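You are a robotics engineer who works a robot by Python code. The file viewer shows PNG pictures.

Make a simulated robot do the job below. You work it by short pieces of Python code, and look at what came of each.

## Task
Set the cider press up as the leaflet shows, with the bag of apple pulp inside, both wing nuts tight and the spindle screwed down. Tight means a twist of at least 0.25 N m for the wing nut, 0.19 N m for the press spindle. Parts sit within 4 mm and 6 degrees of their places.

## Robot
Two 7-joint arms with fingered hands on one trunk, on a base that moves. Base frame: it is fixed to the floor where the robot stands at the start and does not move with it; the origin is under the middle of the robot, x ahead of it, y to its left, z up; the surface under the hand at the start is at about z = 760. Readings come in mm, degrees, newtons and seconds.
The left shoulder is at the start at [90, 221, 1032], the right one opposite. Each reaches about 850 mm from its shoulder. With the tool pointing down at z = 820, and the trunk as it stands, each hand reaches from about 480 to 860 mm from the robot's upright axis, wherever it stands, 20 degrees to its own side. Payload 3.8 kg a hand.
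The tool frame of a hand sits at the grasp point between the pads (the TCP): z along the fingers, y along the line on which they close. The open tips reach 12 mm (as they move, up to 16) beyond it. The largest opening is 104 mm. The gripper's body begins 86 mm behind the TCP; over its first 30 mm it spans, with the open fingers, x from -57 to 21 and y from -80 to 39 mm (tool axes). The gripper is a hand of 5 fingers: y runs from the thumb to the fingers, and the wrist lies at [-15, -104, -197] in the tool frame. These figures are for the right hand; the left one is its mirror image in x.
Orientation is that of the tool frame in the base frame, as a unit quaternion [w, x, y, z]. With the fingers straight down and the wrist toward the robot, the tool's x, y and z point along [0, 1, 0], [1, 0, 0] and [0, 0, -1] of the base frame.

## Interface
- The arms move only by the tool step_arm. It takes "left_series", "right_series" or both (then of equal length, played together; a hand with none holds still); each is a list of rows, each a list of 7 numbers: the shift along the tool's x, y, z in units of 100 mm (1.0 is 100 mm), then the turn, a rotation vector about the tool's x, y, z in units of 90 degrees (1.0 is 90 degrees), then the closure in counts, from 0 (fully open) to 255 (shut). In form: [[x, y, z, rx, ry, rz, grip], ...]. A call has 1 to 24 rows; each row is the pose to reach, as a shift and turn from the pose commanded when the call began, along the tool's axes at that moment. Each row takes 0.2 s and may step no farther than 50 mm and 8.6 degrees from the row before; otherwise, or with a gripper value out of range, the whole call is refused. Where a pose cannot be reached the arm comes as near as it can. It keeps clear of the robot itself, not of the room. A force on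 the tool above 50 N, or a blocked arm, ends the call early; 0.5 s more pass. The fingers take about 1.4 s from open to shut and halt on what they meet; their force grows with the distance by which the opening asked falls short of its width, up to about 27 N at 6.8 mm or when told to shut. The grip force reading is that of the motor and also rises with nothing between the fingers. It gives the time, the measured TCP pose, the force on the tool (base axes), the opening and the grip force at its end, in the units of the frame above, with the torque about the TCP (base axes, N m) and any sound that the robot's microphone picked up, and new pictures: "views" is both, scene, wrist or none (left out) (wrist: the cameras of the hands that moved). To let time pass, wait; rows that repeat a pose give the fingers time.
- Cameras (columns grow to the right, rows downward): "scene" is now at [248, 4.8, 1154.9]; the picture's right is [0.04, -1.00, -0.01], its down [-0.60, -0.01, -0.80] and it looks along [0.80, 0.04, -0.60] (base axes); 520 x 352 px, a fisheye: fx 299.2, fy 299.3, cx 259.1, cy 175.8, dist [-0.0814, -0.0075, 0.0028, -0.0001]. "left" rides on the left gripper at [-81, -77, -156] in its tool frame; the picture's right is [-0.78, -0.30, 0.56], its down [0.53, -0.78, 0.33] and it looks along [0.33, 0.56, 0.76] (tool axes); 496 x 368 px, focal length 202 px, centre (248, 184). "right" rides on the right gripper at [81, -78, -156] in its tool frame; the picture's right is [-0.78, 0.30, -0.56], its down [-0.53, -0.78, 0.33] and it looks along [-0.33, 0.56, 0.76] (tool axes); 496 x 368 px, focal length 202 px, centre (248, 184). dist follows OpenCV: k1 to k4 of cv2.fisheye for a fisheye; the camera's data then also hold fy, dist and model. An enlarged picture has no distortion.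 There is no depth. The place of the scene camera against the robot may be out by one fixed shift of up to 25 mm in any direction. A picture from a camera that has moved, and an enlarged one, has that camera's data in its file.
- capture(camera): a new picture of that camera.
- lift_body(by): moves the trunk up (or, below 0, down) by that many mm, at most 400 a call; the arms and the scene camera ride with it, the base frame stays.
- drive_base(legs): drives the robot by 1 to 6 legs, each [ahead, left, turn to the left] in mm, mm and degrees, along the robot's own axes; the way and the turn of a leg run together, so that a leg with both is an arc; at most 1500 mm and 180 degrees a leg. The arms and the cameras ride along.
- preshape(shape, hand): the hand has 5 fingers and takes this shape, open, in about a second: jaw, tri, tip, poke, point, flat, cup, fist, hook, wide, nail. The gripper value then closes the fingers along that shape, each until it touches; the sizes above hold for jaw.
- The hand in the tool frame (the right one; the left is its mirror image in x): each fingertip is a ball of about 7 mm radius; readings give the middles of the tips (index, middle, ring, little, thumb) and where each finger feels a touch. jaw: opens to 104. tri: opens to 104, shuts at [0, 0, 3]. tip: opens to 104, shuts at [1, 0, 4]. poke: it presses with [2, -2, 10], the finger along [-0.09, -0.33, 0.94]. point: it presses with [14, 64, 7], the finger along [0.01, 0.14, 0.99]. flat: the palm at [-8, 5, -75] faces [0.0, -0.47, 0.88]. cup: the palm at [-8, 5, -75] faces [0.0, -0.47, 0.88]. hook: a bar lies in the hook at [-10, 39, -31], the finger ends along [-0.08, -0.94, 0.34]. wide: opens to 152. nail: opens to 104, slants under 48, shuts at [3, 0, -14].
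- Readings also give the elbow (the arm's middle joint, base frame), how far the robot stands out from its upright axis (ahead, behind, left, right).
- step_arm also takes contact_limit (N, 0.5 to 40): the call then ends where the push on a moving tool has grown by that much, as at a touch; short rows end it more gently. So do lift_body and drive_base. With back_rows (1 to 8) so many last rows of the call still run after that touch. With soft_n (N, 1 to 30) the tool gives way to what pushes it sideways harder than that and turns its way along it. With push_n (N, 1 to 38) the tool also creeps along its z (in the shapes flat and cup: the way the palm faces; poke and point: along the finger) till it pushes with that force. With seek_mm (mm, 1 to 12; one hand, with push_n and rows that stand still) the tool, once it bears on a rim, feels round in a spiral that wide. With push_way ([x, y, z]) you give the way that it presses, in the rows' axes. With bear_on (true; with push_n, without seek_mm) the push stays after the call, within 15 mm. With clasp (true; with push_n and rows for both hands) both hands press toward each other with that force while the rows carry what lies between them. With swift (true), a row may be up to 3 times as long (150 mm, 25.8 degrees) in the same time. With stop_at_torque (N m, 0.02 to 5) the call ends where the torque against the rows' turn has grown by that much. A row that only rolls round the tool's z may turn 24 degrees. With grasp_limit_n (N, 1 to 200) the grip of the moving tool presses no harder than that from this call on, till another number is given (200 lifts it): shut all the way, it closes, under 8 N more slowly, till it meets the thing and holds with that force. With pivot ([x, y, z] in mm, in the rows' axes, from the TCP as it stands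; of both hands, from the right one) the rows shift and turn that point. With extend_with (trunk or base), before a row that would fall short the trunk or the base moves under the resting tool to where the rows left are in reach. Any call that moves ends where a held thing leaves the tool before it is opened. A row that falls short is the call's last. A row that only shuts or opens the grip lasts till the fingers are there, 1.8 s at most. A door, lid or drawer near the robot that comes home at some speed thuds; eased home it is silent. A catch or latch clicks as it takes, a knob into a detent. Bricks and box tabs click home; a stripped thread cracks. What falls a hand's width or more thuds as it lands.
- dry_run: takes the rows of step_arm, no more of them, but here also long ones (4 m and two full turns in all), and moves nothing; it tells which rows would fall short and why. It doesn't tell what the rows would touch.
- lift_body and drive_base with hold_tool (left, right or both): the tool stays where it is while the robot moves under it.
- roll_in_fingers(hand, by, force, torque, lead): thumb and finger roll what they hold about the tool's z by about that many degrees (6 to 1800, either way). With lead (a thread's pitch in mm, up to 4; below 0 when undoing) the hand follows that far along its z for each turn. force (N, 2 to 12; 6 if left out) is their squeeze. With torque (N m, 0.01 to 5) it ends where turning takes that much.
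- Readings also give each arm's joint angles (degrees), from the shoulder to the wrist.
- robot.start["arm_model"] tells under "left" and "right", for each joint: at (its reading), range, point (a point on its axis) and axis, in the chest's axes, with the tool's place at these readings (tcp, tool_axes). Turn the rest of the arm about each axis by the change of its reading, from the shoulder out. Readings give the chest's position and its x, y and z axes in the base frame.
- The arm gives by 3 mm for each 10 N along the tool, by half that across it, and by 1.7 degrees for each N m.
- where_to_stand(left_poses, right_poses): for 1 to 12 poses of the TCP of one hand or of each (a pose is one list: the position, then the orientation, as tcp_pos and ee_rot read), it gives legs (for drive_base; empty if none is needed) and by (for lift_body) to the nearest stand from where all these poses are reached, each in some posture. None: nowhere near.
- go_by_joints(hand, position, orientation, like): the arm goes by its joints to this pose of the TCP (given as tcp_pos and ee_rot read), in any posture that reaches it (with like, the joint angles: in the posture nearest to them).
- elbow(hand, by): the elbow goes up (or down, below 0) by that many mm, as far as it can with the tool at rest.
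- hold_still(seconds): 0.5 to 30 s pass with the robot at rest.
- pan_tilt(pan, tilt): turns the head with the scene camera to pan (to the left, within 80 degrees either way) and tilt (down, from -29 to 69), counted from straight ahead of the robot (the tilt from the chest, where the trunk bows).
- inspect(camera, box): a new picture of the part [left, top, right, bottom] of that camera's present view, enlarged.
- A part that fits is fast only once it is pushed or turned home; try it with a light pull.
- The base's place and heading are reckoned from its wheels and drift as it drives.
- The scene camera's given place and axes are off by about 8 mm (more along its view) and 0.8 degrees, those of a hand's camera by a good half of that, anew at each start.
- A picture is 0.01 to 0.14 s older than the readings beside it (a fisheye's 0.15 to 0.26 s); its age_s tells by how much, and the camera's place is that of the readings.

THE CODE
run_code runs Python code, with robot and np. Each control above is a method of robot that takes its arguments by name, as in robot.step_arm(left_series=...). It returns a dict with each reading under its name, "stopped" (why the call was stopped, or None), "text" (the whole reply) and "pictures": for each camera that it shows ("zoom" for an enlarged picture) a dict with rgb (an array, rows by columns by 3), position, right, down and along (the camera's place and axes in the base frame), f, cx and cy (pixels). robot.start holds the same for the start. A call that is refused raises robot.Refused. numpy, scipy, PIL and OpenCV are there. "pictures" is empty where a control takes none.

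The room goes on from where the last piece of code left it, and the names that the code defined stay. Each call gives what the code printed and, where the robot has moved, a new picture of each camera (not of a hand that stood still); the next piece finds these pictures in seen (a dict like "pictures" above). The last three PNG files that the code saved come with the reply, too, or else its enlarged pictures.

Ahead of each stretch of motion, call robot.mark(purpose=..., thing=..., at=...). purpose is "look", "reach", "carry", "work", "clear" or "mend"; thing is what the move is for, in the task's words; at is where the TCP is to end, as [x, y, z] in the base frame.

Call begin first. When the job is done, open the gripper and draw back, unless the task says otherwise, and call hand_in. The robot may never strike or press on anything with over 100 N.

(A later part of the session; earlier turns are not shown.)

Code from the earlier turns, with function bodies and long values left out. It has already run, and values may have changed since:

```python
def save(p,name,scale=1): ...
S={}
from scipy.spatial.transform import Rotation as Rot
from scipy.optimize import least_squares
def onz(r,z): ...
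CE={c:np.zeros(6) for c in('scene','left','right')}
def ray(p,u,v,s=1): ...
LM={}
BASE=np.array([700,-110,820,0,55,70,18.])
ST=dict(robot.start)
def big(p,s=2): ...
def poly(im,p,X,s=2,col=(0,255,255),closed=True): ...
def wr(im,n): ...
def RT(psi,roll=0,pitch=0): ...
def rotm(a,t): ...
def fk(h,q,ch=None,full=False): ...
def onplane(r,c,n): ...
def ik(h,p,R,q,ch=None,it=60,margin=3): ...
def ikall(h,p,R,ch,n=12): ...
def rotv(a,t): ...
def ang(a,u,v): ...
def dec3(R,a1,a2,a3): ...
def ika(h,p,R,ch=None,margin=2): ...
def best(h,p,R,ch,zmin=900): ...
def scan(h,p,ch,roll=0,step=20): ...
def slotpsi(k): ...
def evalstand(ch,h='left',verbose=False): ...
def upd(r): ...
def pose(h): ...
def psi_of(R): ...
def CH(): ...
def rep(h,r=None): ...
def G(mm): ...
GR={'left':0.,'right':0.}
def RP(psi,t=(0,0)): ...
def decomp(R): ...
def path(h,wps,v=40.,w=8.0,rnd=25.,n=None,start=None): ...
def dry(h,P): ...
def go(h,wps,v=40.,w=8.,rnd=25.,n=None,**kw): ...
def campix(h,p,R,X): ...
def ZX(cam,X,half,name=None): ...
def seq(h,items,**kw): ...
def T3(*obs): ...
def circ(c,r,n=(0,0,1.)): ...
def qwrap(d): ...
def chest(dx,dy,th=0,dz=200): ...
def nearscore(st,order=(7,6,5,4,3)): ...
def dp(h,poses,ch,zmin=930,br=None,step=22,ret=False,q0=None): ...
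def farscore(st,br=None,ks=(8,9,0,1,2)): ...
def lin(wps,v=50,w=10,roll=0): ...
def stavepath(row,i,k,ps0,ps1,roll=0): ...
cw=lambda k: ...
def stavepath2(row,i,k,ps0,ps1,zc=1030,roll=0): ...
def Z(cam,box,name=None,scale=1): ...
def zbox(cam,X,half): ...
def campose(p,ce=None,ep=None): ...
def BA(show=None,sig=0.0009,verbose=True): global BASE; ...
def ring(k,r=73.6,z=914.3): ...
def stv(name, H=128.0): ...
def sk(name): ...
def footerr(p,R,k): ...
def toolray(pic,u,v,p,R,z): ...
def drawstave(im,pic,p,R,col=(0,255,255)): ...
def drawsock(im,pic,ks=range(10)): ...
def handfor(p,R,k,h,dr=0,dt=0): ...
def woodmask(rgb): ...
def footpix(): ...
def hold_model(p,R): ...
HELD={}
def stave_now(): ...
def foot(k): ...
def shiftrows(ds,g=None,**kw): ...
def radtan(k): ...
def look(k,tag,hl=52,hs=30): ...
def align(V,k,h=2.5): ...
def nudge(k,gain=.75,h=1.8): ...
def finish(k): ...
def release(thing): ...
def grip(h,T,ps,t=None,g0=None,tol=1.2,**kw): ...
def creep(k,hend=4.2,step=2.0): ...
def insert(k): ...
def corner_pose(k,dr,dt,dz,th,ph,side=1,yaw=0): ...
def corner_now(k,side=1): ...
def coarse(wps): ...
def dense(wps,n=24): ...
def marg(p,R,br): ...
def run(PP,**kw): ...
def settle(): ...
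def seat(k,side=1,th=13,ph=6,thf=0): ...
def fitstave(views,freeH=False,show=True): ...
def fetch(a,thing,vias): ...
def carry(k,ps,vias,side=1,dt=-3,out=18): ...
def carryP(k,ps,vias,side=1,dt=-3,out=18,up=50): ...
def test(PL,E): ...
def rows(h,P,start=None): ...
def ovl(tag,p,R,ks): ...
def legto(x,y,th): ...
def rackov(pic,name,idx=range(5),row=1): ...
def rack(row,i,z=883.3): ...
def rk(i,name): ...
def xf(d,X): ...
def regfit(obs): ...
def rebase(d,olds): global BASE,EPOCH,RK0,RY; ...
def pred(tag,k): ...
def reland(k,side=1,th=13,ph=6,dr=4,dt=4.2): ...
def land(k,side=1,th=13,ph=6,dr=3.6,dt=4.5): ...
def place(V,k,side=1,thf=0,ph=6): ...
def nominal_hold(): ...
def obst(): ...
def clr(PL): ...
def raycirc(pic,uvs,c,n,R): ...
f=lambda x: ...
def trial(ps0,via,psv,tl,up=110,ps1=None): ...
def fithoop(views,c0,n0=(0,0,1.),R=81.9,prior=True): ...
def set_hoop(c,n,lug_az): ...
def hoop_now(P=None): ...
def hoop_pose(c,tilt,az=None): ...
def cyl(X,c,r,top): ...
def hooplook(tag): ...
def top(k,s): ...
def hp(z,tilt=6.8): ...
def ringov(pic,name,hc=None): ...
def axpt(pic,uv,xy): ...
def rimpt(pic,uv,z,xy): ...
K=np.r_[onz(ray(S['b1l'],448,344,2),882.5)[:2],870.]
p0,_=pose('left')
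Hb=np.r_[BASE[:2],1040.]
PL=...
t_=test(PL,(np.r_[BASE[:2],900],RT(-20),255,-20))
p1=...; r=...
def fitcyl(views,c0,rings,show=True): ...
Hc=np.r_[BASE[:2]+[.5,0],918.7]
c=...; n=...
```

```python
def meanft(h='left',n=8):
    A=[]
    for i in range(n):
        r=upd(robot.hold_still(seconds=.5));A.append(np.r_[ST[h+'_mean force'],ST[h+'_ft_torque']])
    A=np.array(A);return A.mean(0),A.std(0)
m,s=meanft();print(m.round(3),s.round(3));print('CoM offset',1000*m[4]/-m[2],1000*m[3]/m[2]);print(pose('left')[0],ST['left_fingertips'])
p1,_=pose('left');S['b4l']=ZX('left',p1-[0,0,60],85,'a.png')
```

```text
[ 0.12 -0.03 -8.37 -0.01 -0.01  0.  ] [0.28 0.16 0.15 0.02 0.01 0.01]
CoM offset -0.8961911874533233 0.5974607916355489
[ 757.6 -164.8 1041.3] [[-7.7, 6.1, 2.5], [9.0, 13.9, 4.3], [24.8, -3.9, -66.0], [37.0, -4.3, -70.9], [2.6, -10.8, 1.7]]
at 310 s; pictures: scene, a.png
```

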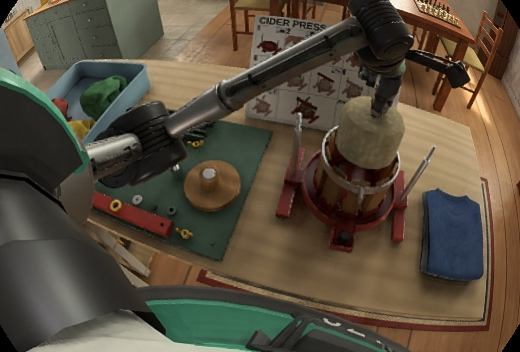

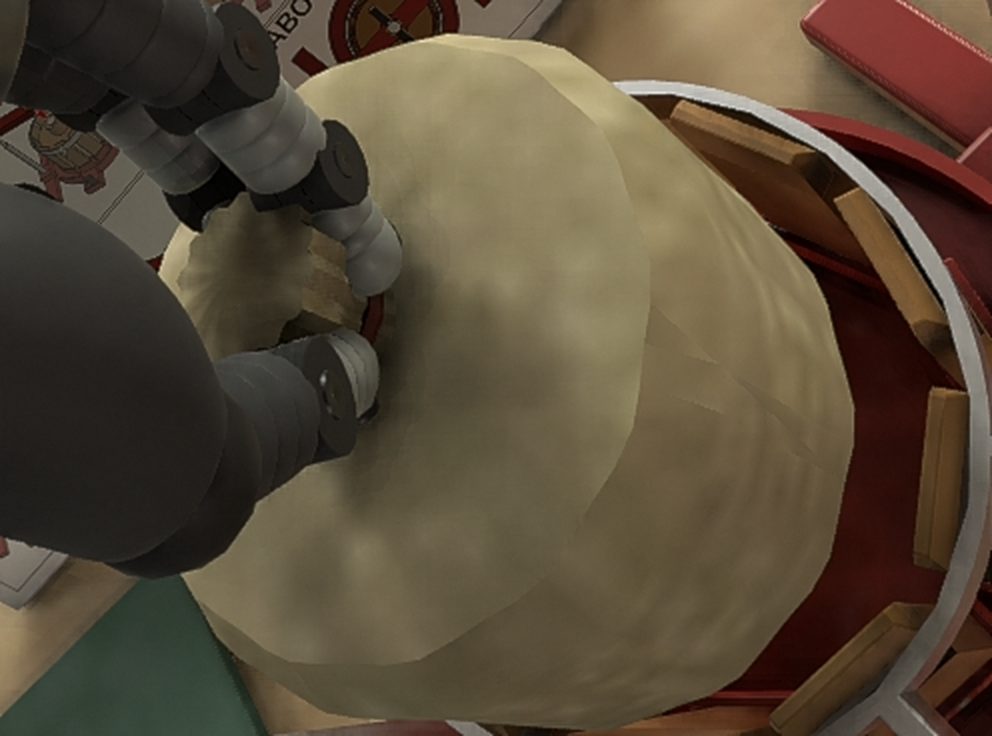

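```python
Tb=np.r_[BASE[:2]+[1.6,-.2],0]
r=go('left',[(Tb+[0,0,1025],-20,(0,0)),(Tb+[0,0,910],-20,(0,0))],v=28,rnd=10)
if not r['stopped']:
    r=seq('left',[(Tb+[0,0,z],-20,None,255.) for z in(906,903,900,897,894,891,888)],contact_limit=6)
print(ST['left_fingertips'],pose('left')[0][:2]-BASE[:2])
p1,_=pose('left');S['b5l']=ZX('left',p1-[0,0,10],115,'a.png');S['b5s']=ZX('scene',np.r_[BASE[:2],900],62,'b.png')
```

```text
left t 311.4 p [ 761.1 -165.7  909.8] psi -20.4 tilt [0.12 0.22] F [-0.4, -0.6, -7.8] T [-0.03, -0.01, 0.02] open 8.8 gf 26.9 q [33.6, 21.8, -50.7, 102.8, 11.4, -80.1, 47.5] stop: None
    left_touch: [[-5.6, 7.7, 3.8], [7.9, 11.5, 3.6], -, -, [2.2, -5.9, 0.1]] | left joints allow a turn about the tool's z of: [160.0, -70.0] | stops so far: 1
left t 312.9 p [ 762.2 -163.1  901.3] psi -19.8 tilt [-0.22 -0.29] F [0.2, -0.3, -5.3] T [-0.09, -0.05, -0.03] open 8.5 gf 26.9 q [32.5, 22.0, -50.6, 102.4, 10.6, -78.6, 48.2] stop: stopped in row 5 (left hand): the force on the tool changed by as much as was asked; the commanded pose now lies on the row's line, as far along as the tool got
    left_touch: [[-6.2, 6.2, 5.3], [6.6, 10.2, 3.6], -, -, [1.3, -8.8, -1.7]] | left joints allow a turn about the tool's z of: [160.0, -80.0] | stops so far: 1 | stopped in row 5 (left hand): the force on the tool changed by as much as was asked; the commanded pose now lies on the row's line, as far along as the tool got
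[[-8.7, 6.2, 1.7], [8.2, 13.0, 3.3], [24.8, -3.9, -66.0], [37.0, -4.3, -70.9], [1.1, -11.3, 1.8]] [3.1  1.28]
at 313 s; pictures: scene, left, a.png, b.png
```

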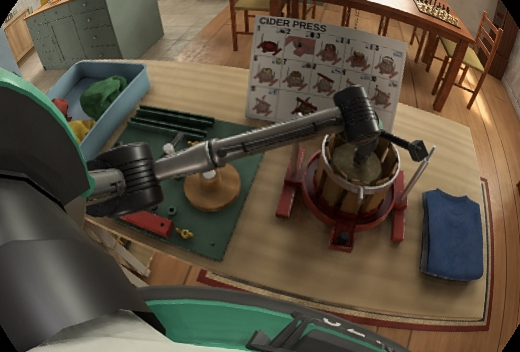

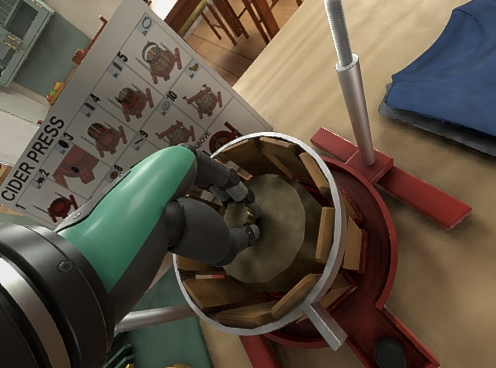

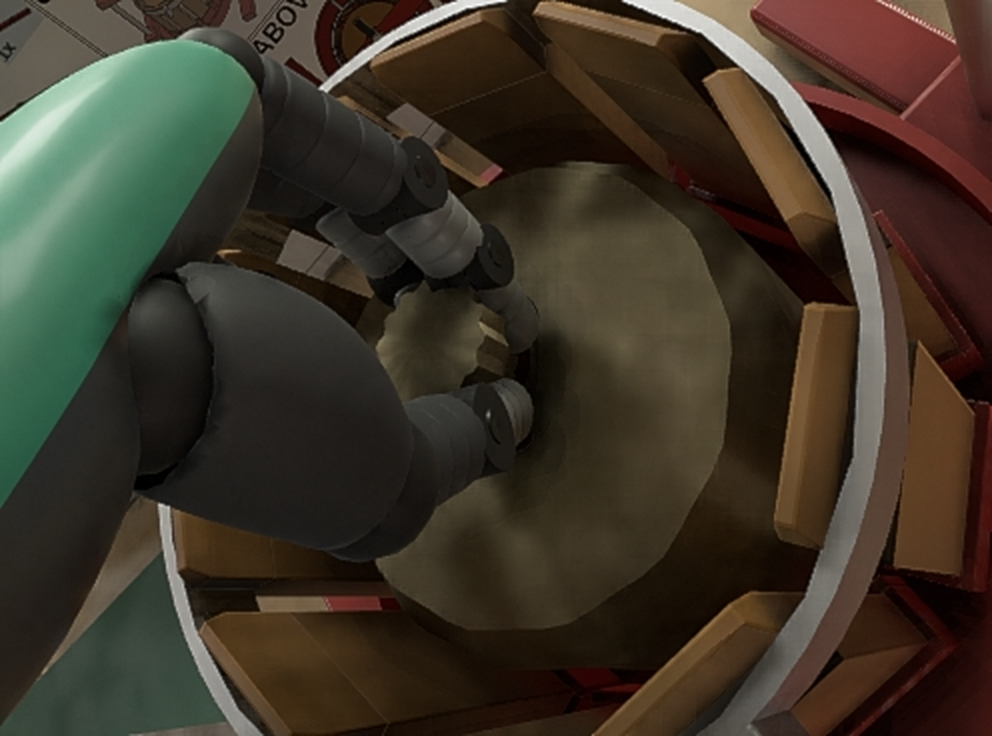

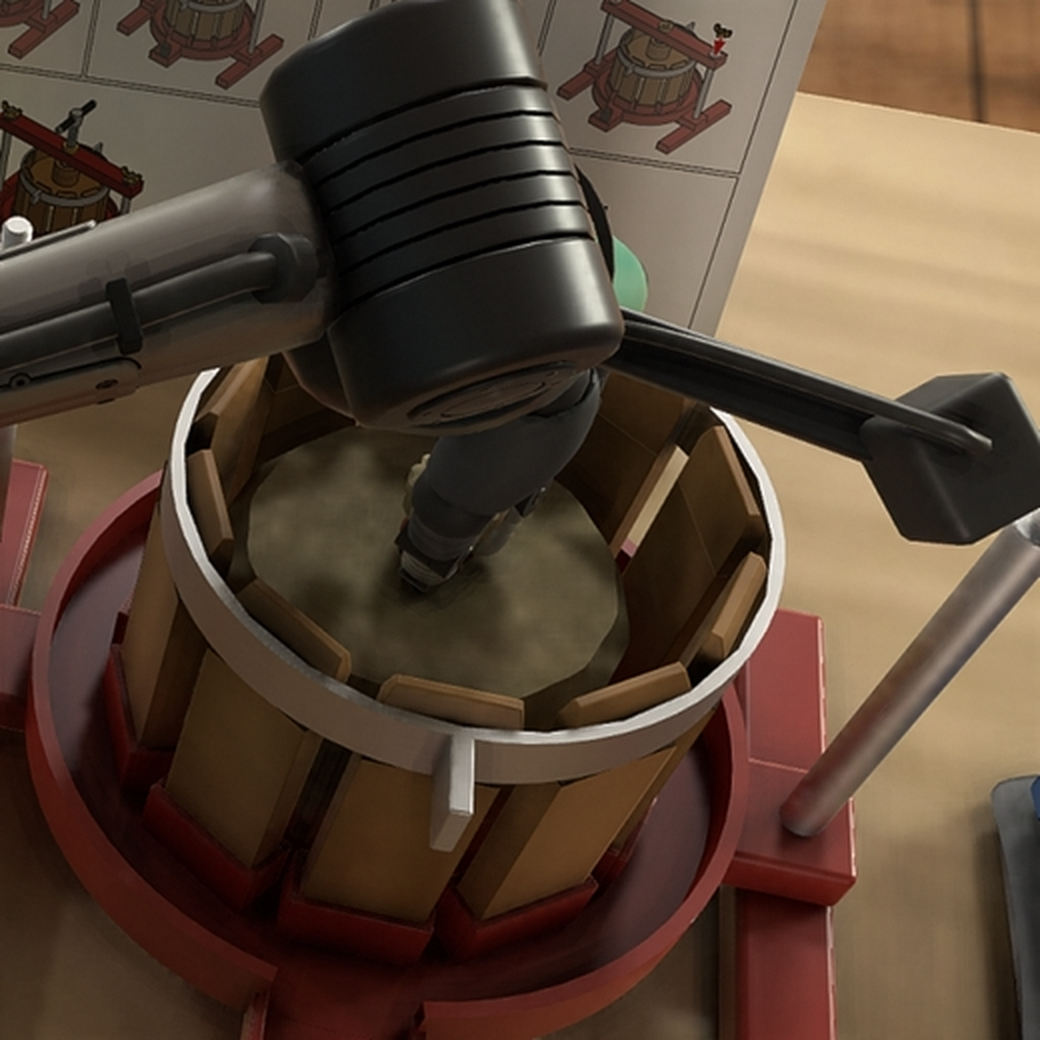

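```python
r=shiftrows([(-.6,-.6,-2),(-1.2,-1.2,-4),(-1.2,-1.2,-6)],contact_limit=6)
robot.mark(purpose='clear',thing='bag of apple pulp',at=[float(BASE[0]),float(BASE[1]),960.])
r=shiftrows([[0,0,0]],g=G(42));settle()
p1,_=pose('left');S['b6l']=ZX('left',p1-[0,0,0],62);pic=S['b6l'];im=big(pic);poly(im,pic,circ(np.r_[BASE[:2],916],14));poly(im,pic,circ(np.r_[BASE[:2],887],53));poly(im,pic,circ(np.r_[BASE[:2],893.5],11),col=(255,0,0));wr(im,'a.png')
```

```text
left t 314.2 p [ 760.3 -164.   900.5] psi -19.9 tilt [-0.22 -0.29] F [-0.9, -0.6, -5.3] T [-0.15, -0.06, -0.04] open 8.5 gf 27.1 q [32.3, 22.0, -50.6, 102.5, 10.4, -78.5, 48.2] stop: stopped in row 3 (left hand): the force on the tool changed by as much as was asked; the commanded pose now lies on the row's line, as far along as the tool got
    left_touch: [[-5.4, 6.4, 7.2], [4.8, 9.2, 5.1], -, -, [-0.6, -10.1, -1.1]] | left joints allow a turn about the tool's z of: [160.0, -80.0] | stops so far: 1 | stopped in row 3 (left hand): the force on the tool changed by as much as was asked; the commanded pose now lies on the row's line, as far along as the tool got
left t 315.9 p [ 760.2 -164.   899.2] psi -20.0 tilt [-0.12 -0.23] F [0.4, 0.7, -0.1] T [0.01, 0.01, -0.01] open 43.7 gf 0.1 q [32.4, 21.8, -50.6, 102.1, 10.4, -78.6, 48.1] stop: None
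    left_mean force: [-0.43, -0.01, -1.97] | right_mean force: [-0.05, 0.0, -0.1] | left joints allow a turn about the tool's z of: [160.0, -80.0] | stops so far: 1
at 316 s; pictures: scene, left, a.png
```

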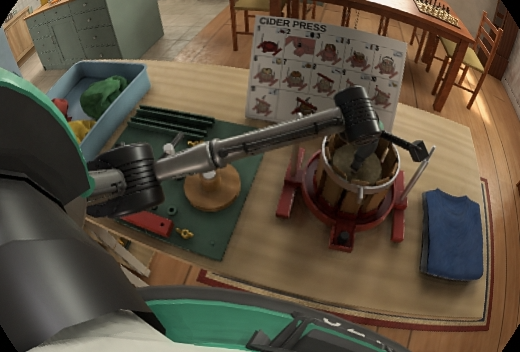

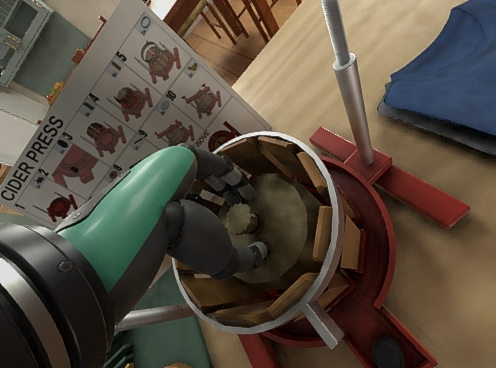

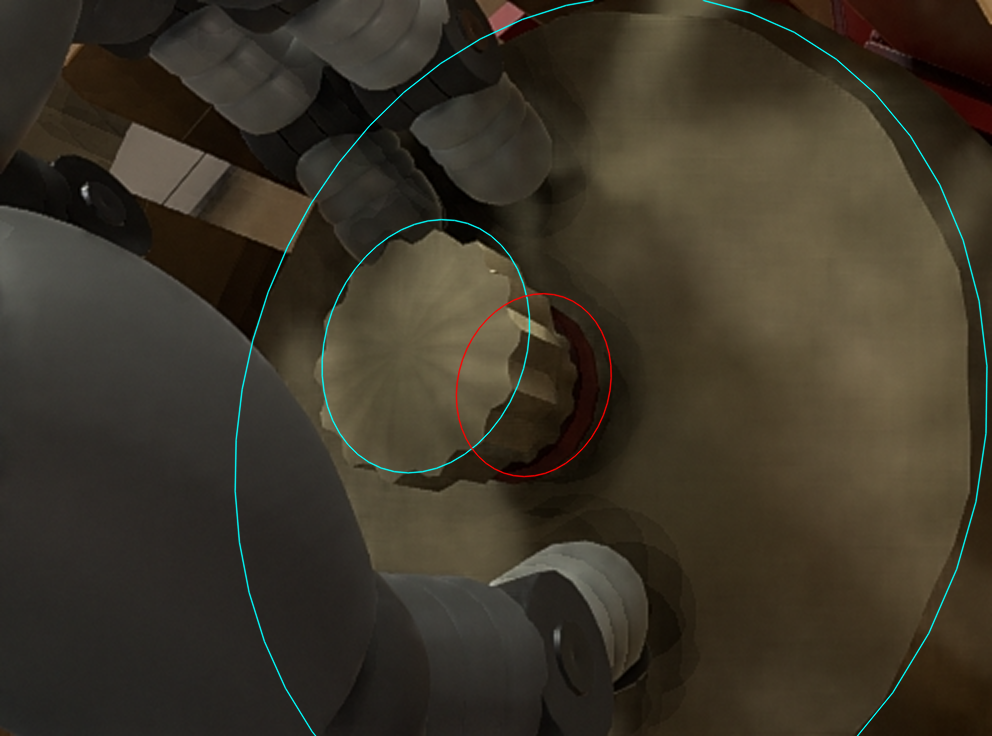

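```python
PLc=np.r_[LM['plate'][:2],808.];p0,_=pose('left')
PL=path('left',[(p0+[0,0,62],None,(0,0)),(np.array([735,-100,1022.]),-12,(0,0)),(np.array([712,25,1020.]),-2,(0,0),G(60)),(PLc+[0,-3,90],8,(0,0),G(68)),(PLc+[0,0,26],8,(0,0))],v=42,rnd=20)
t_=test(PL,(PLc,RT(8),G(68),8));print(len(PL),t_)
if 'every row' in t_:
    robot.mark(purpose='reach',thing='wooden plate',at=[float(x) for x in PLc])
    r=run({'left':PL});print(ST['left_elbow'])
    S['p1l']=ZX('left',PLc,90);pic=S['p1l'];im=big(pic);poly(im,pic,circ(np.r_[PLc[:2],823],14));poly(im,pic,circ(np.r_[PLc[:2],783],67.2));wr(im,'a.png')
    S['p1s']=ZX('scene',np.r_[BASE[:2],910],50);ringov(S['p1s'],'b.png');save(S['p1s'],'c.png',2)
```

```text
14 every row is in reach
left t 320.2 p [707.1 151.9 833.1] psi 7.9 tilt [ 0.25 -0.06] F [0.5, 0.0, -0.1] T [0.02, 0.03, 0.01] open 65.7 gf 0.1 q [-22.9, 54.5, -9.3, 124.0, 8.3, -63.1, 66.4] stop: None
    left joints allow a turn about the tool's z of: [50.0, -110.0] | stops so far: 1
[369.6, 374.5, 1104.2]
at 320 s; pictures: scene, left, a.png, b.png, c.png
```

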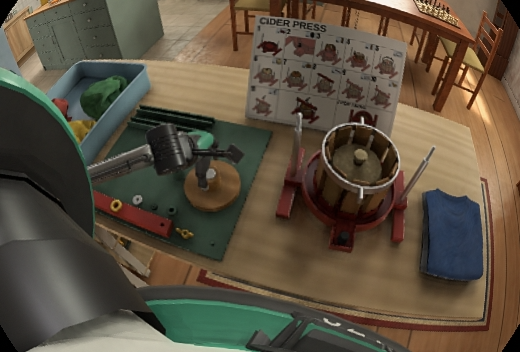

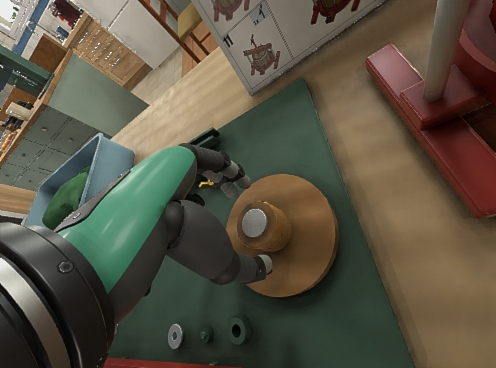

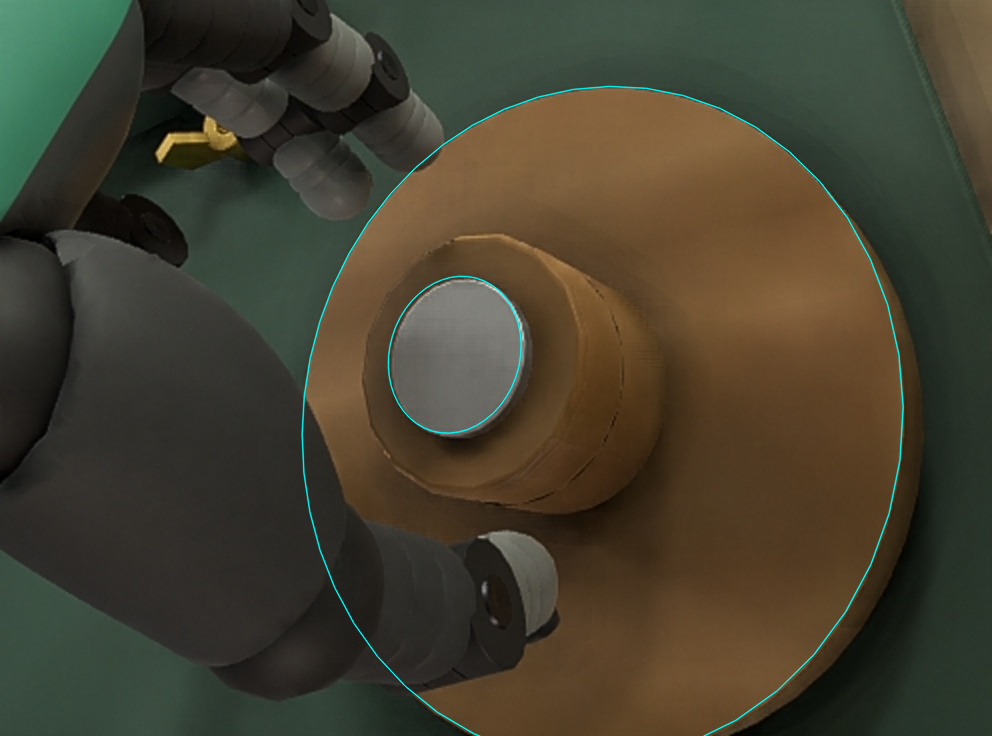

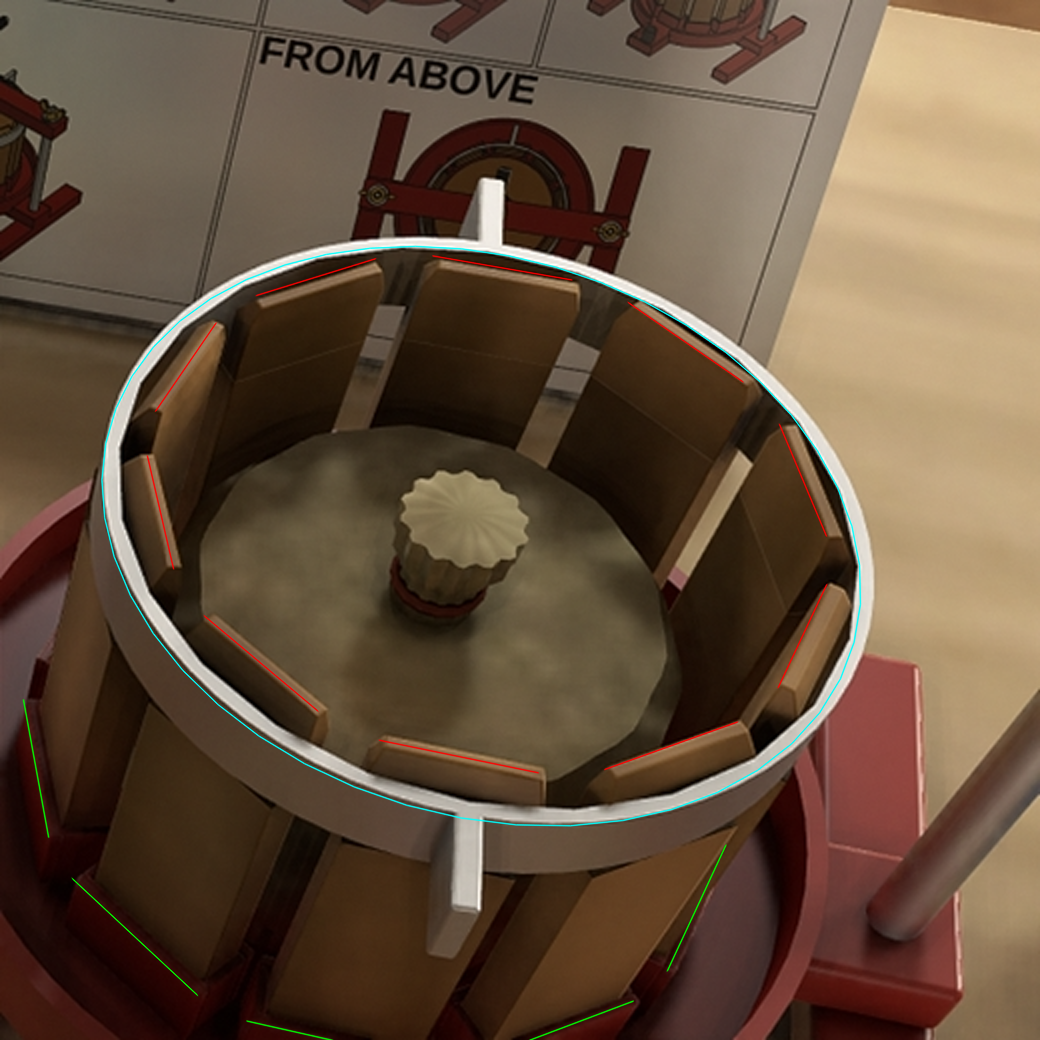

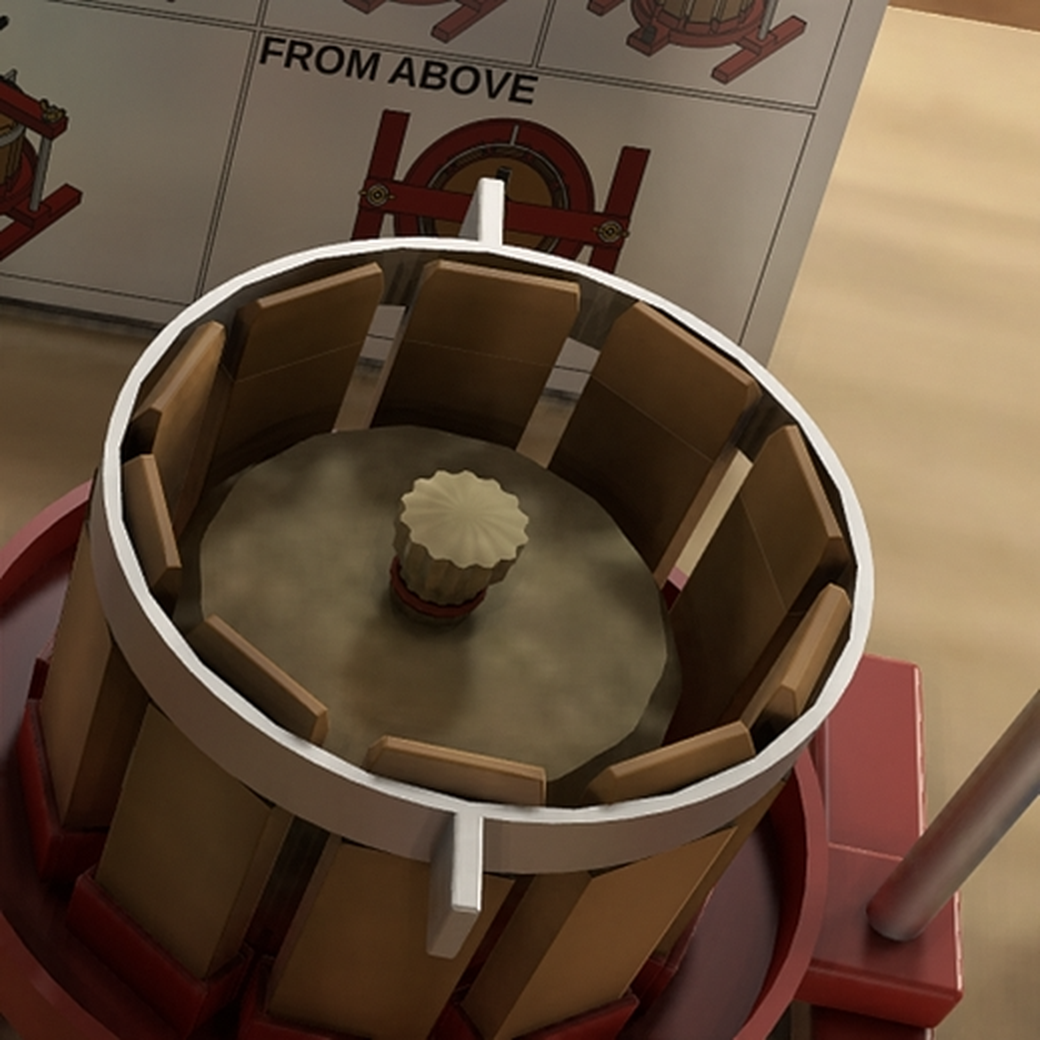

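```python
kn=T3(('p1s',465,519),('b6l',419,353));print(kn[:2]-BASE[:2])
PLc=np.r_[LM['plate'][:2]+[-.2,-.3],809.]
r=seq('left',[(PLc+[0,0,z],8,None,G(62)) for z in(14,5,0)])
r=grip('left',PLc,8,g0=G(58),tol=1.8,grasp_limit_n=18)
print(ST['left_fingertips'])
p0,Rh=pose('left');HELD['p']=Rh.T@(np.r_[PLc[:2],783.]-p0);HELD['R']=Rh.T@np.eye(3)
def plate_pose(dxy,z,tilt,az=16.,ps=None):
    """plate top-face centre at BASE+dxy,z; edge toward az lower by tilt"""
    g=np.array([np.cos(np.radians(az)),np.sin(np.radians(az)),0]);Rw=Rot.from_rotvec(np.radians(tilt)*np.cross([0,0,1.],g)).as_matrix()
    Rh=Rw@HELD['R'].T;a,t=decomp(Rh);return (np.r_[BASE[:2]+dxy,z]-Rh@HELD['p'],Rh,255.,a)
A=plate_pose([-3,-1],962,7);tA=decomp(A[1])[1];print(A[0],A[3],tA)
PL=path('left',[(p0+[0,-4,125],8,(0,0)),(np.array([735,75,1052.]),8,(2,0)),(A[0]+[0,12,66],A[3],tA),(A[0],A[3],tA)],v=38,rnd=28)
th=np.linspace(0,2*np.pi,40);PPT=np.r_[np.c_[67*np.cos(th),67*np.sin(th),0*th-16],np.c_[40*np.cos(th),40*np.sin(th),0*th-16],[[0,0,-16]]]
cl=[]
for q in PL:
    cc,RR=hoop_now(q[:2]);X=cc+PPT@RR.T;cl.append([round(v) for v in(cyl(X,LM['postLtop'],7,989),min(cyl(X,(x,247),10,880) for x in range(676,765,8)),cyl(X,BASE,84,925))])
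print(len(PL),test(PL,plate_pose([0,0],900,0)),np.array(cl).T)
```

```text
[ 759.06 -163.18  915.56] [0.2 0.2]
[-0.04  1.2 ]
left t 321.2 p [708.4 153.6 810.2] psi 7.9 tilt [-0.09  0.08] F [-0.3, -0.7, 0.2] T [0.02, -0.01, 0.02] open 61.1 gf 0.0 q [-21.7, 52.4, -12.5, 119.9, 4.8, -59.9, 67.1] stop: None
    left joints allow a turn about the tool's z of: [50.0, -120.0] | stops so far: 1
left t 323.0 p [708.2 152.  808.2] psi 8.5 tilt [-0.07 -0.09] F [-0.1, 1.1, 0.1] T [0.0, 0.07, -0.03] open 40.6 gf 17.6 q [-21.3, 51.7, -12.9, 119.8, 4.3, -60.5, 67.3] stop: None
    left_mean force: [-0.29, 0.26, 0.38] | left_touch: [[-7.0, 20.8, 3.9], [7.1, 21.3, 3.7], -, -, [-0.4, -25.5, 3.7]] | right_mean force: [0.17, 0.05, -0.22] | left joints allow a turn about the tool's z of: [50.0, -120.0] | stops so far: 1
[[-8.5, 24.7, 4.2], [9.6, 25.2, 4.5], [24.6, -6.5, -59.0], [36.4, -7.2, -64.8], [-0.6, -31.1, 3.2]]
[ 759.24 -164.43  986.99] 8.517535654585624 [ 6.87 -1.  ]
16 every row is in reach [[115 114 113 106  88  67  47  28  21  21  20  19  31  51  59  63]
 [ 19  20  21  33  67 103 139 170 197 226 257 290 323 344 343 342]
 [169 168 166 160 142 127 121 113  94  86  83  81  79  67  34  13]]
at 323 s; pictures: scene, left
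```

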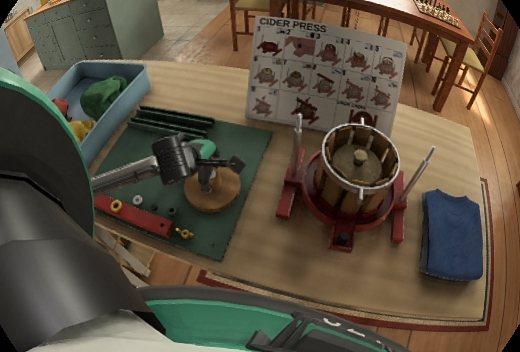

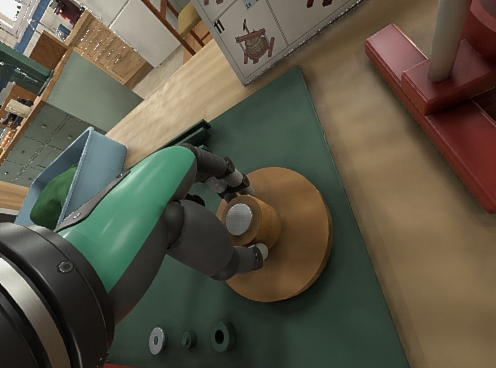

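```python
robot.mark(purpose='carry',thing='wooden plate',at=[float(BASE[0]),float(BASE[1]),928.])
r=run({'left':PL});settle()
def platelook(tag):
    cc,RR=hoop_now();S[tag+'s']=ZX('scene',np.r_[BASE[:2],930],56);S[tag+'l']=ZX('left',cc-[0,0,10],105)
    for k,nm in(('s','b.png'),('l','a.png')):
        pic=S[tag+k];im=big(pic);poly(im,pic,circ(cc,67.2,RR[:,2]));poly(im,pic,circ(np.r_[BASE[:2]+[.5,0],918.7],81.9),col=(255,0,0));wr(im,nm)
platelook('p2');print(ST['left_fingertips'],hoop_now()[0])
```

```text
left t 326.7 p [ 758.1 -165.2  987.7] psi 8.1 tilt [ 6.81 -0.9 ] F [-0.1, 0.1, -2.0] T [0.01, -0.02, -0.01] open 37.1 gf 17.7 q [47.7, 16.2, -53.2, 100.8, 17.2, -106.6, 74.1] stop: None
    left_touch: [[-7.4, 19.9, 3.8], [7.2, 19.7, 3.5], -, -, [-0.8, -25.9, 4.6]] | left joints allow a turn about the tool's z of: [180.0, -110.0] | stops so far: 1
[[-9.3, 23.9, 3.6], [8.5, 23.5, 3.8], [24.9, -3.8, -65.6], [36.9, -5.5, -71.2], [-0.6, -31.1, 3.2]] [ 755.17 -166.38  962.31]
at 327 s; pictures: scene, left, b.png, a.png
```

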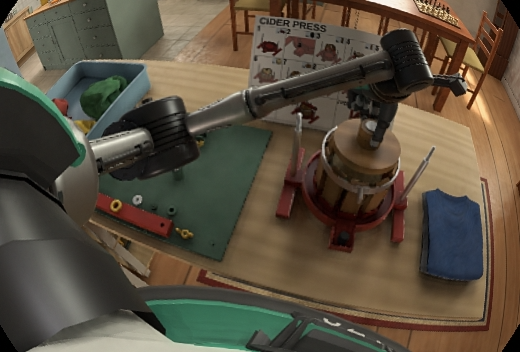

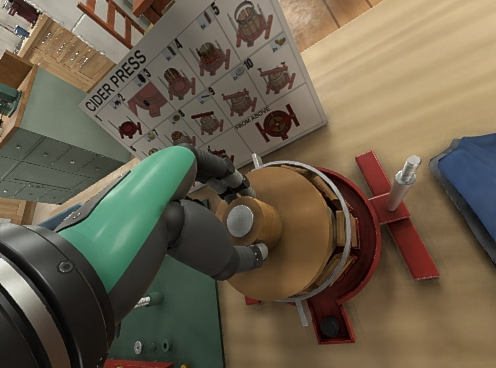

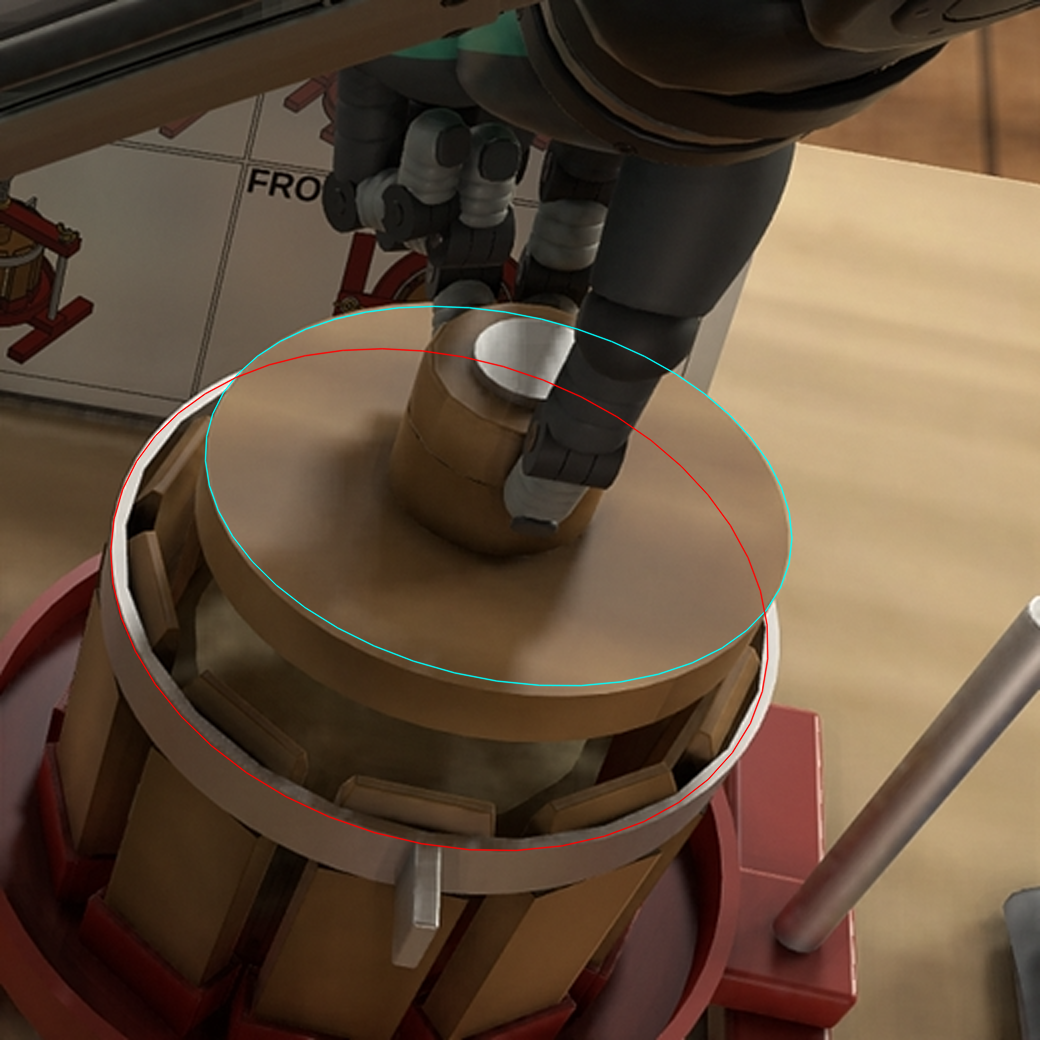

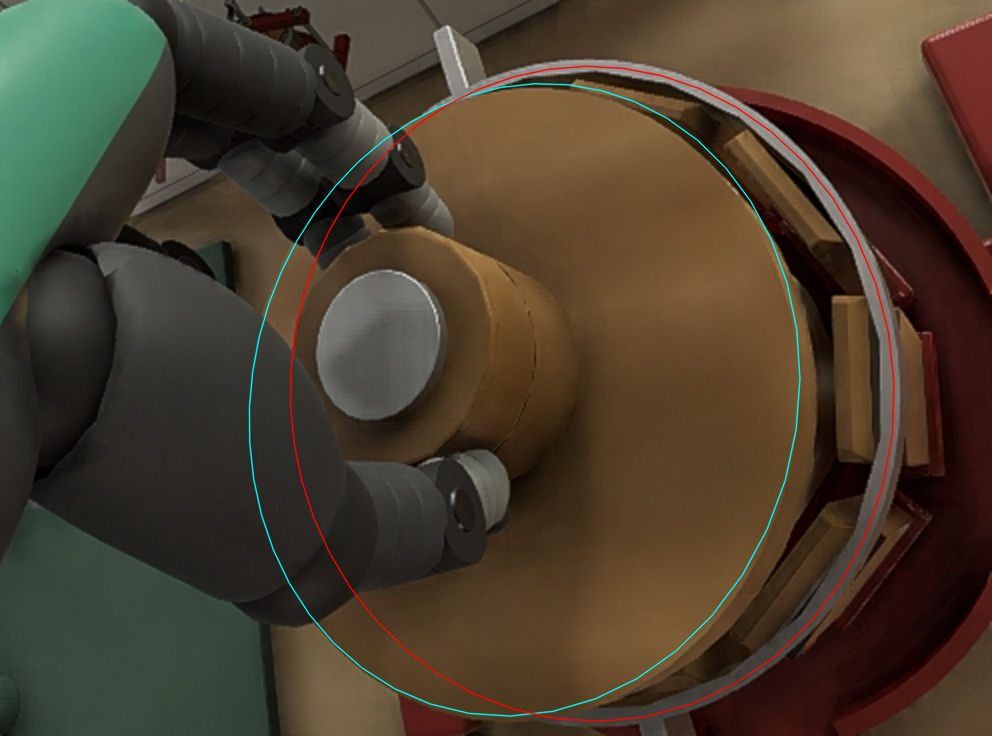

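```python
c,n=fitcyl([(S['p2s'],{'t':[(204,460),(215,510),(260,580),(330,636),(420,674),(520,693),(600,694),(680,675),(745,635),(783,580),(791,520),(765,450),(700,385),(380,305),(310,322),(250,362),(215,410)],'d':[(474,350),(490,381),(525,398),(490,326),(530,318)],'fixed':[(Hc,81.9,[(118,540),(135,478),(180,412),(135,635),(200,738),(320,818),(430,845),(520,848),(620,828),(720,763),(770,670)])]}),
            (S['p2l'],{'t':[(480,95),(540,88),(620,102),(700,152),(760,228),(795,320),(800,400),(785,500),(745,585),(690,650),(620,700),(540,722),(450,717),(380,688),(330,640)],'d':[(318,350),(340,290),(390,270),(432,295),(440,345),(415,398),(370,419),(330,395)],'fixed':[(Hc,81.9,[(500,78),(600,66),(700,92),(790,162),(860,262),(890,370),(885,480),(845,580),(770,665),(690,708)])]})],hoop_now()[0],{'t':(0,67.2),'d':(-40,13.8)})
print(hoop_now()[0],np.degrees(hoop_now()[1][:2,2]))
```

```text
centre [ 754.4  -166.07  961.09] off base [-4.7  -1.69] n deg [4.27 1.58] rms 1.13
[ 755.17 -166.38  962.31] [6.69 1.77]
at 327 s; pictures: none, as the robot has not moved
```

```python
p0,Rh=pose('left');ax=np.cross([0,0,1.],n);Rw=Rot.from_rotvec(ax/np.linalg.norm(ax)*np.arccos(n[2])).as_matrix()
HELD['p']=Rh.T@(c-p0);HELD['R']=Rh.T@Rw
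g=np.array([np.cos(np.radians(16)),np.sin(np.radians(16))])
L=[(956,5.5,-4.5),(951.5,6,-4),(947.5,6,-4),(944.5,5.5,-3.3),(942,5,-2.2),(939.5,4,-1.3),(937,3,-1),(934,2,-1),(931,1,-1),(927,0,-1),(922,0,-1),(917,0,-.8),(912,0,-.6),(908,0,-.5),(904,0,-.5),(901,0,-.5),(898,0,-.5),(895,0,-.5)]
PL=[plate_pose(g*(o_+16*np.sin(np.radians(t_))),z,t_) for z,t_,o_ in L]
r=run({'left':PL},contact_limit=4);print(hoop_now()[0],hoop_now()[0][:2]-BASE[:2]);platelook('p3')
```

```text
left t 331.5 p [ 760.6 -164.7  926.1] psi 8.3 tilt [ 2.62 -0.3 ] F [0.2, -1.0, -1.0] T [0.0, -0.07, 0.02] open 36.8 gf 18.5 q [43.8, 17.4, -59.0, 97.7, 10.5, -98.6, 77.7] stop: stopped in row 18 (left hand): the force on the tool changed by as much as was asked; the commanded pose now lies on the row's line, as far along as the tool got
    left_touch: [[-7.7, 19.7, 4.3], [7.6, 19.7, 4.0], -, -, [-0.1, -26.1, 3.1]] | left joints allow a turn about the tool's z of: [180.0, -30.0] | stops so far: 1 | stopped in row 18 (left hand): the force on the tool changed by as much as was asked; the commanded pose now lies on the row's line, as far along as the tool got
[ 758.56 -164.73  899.68] [-0.54 -0.35]
at 332 s; pictures: scene, left, b.png, a.png
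```

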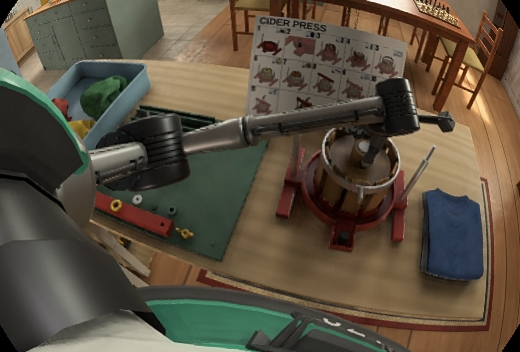

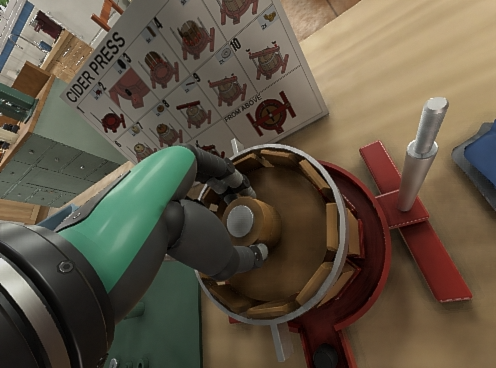

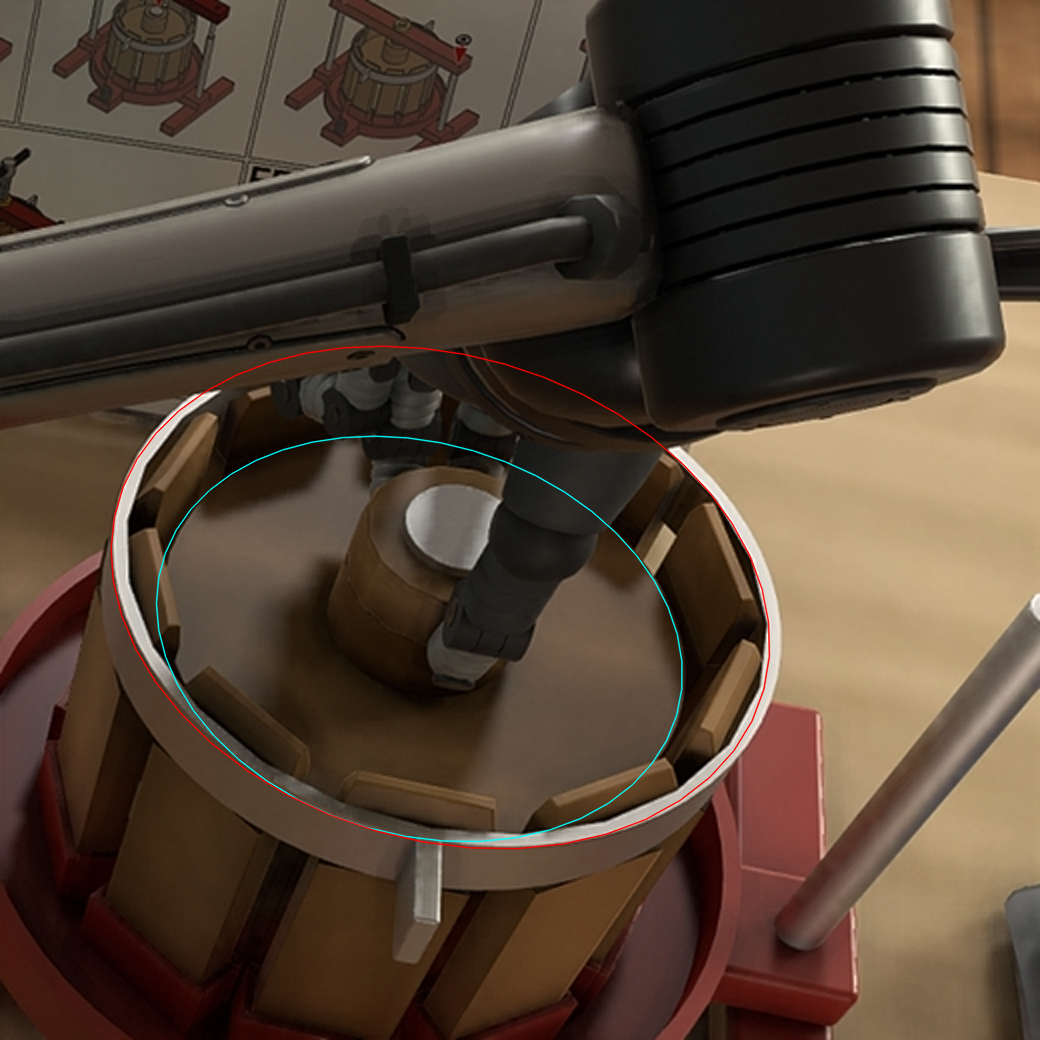

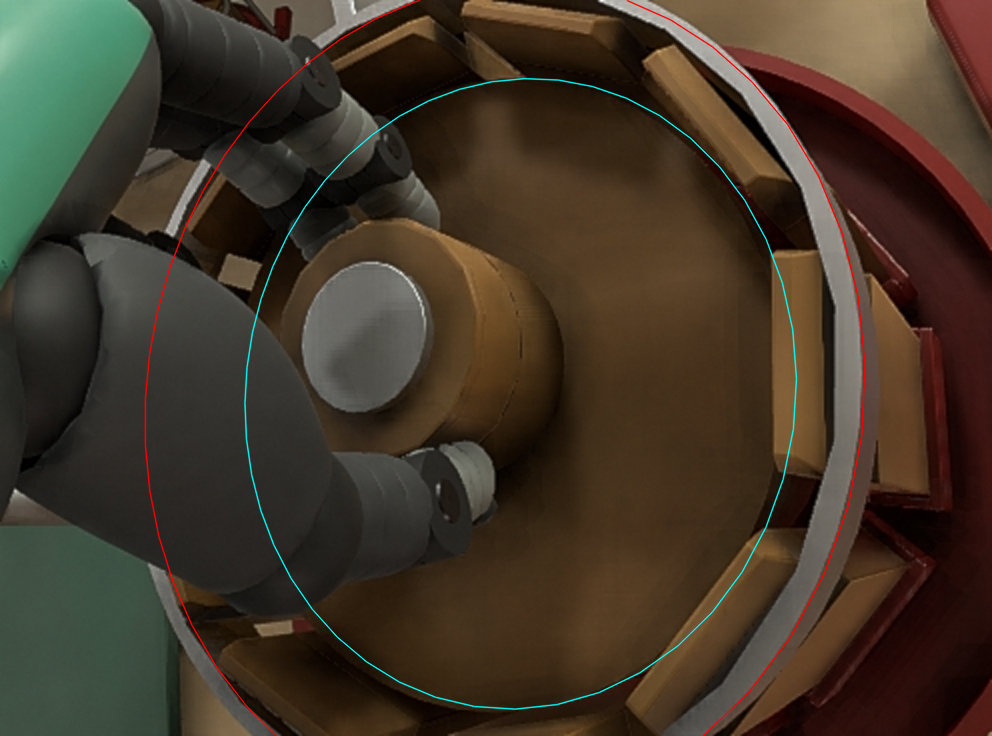

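```python
robot.mark(purpose='clear',thing='wooden plate',at=[float(BASE[0]),float(BASE[1]),990.])
r=shiftrows([[0,0,0]],g=G(62))
Bm=np.r_[LM['beamnut'][:2],794.];p0,Rh=pose('left');ps,t=decomp(Rh)
PL=path('left',[(p0+[0,0,50],None,(1,0)),(np.array([742,-95,1022.]),4,(0,0)),(np.array([730,30,1018.]),0,(0,0),G(54)),(np.array([680,255,935.]),-3,(0,0)),(Bm+[8,-4,70],-4.2,(0,0),G(47)),(Bm+[0,0,27],-4.2,(0,0))],v=42,rnd=22)
t_=test(PL,(Bm,RT(-4.2),G(47),-4.2));print(len(PL),t_)
if 'every row' in t_:
    robot.mark(purpose='reach',thing='red beam',at=[float(x) for x in Bm])
    r=run({'left':PL});print(ST['left_elbow']);settle()
    S['m1l']=ZX('left',Bm+[10,-60,0],125,'a.png')
    S['m1s']=ZX('scene',np.r_[BASE[:2],930],78);ringov(S['m1s'],'b.png')
```

```text
left t 333.3 p [ 760.6 -164.8  925.7] psi 8.3 tilt [ 2.7  -0.21] F [-0.5, -0.5, 0.6] T [0.03, -0.01, 0.01] open 62.6 gf 0.1 q [43.8, 17.4, -59.0, 97.5, 10.5, -98.5, 77.6] stop: None
    left_mean force: [0.07, 0.06, 0.12] | right_mean force: [0.03, -0.01, 0.17] | left joints allow a turn about the tool's z of: [180.0, -30.0] | stops so far: 1
18 every row is in reach
left t 337.5 p [579.2 358.7 822.1] psi -4.3 tilt [0.09 0.24] F [0.2, -0.6, -0.6] T [0.0, -0.02, -0.04] open 46.5 gf 0.1 q [62.6, 116.4, -125.9, 118.4, -43.6, -14.7, 127.1] stop: None
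    left joints allow a turn about the tool's z of: [280.0, -120.0] | stops so far: 1
[326.9, 426.3, 1310.0]
at 338 s; pictures: scene, left, a.png, b.png
```

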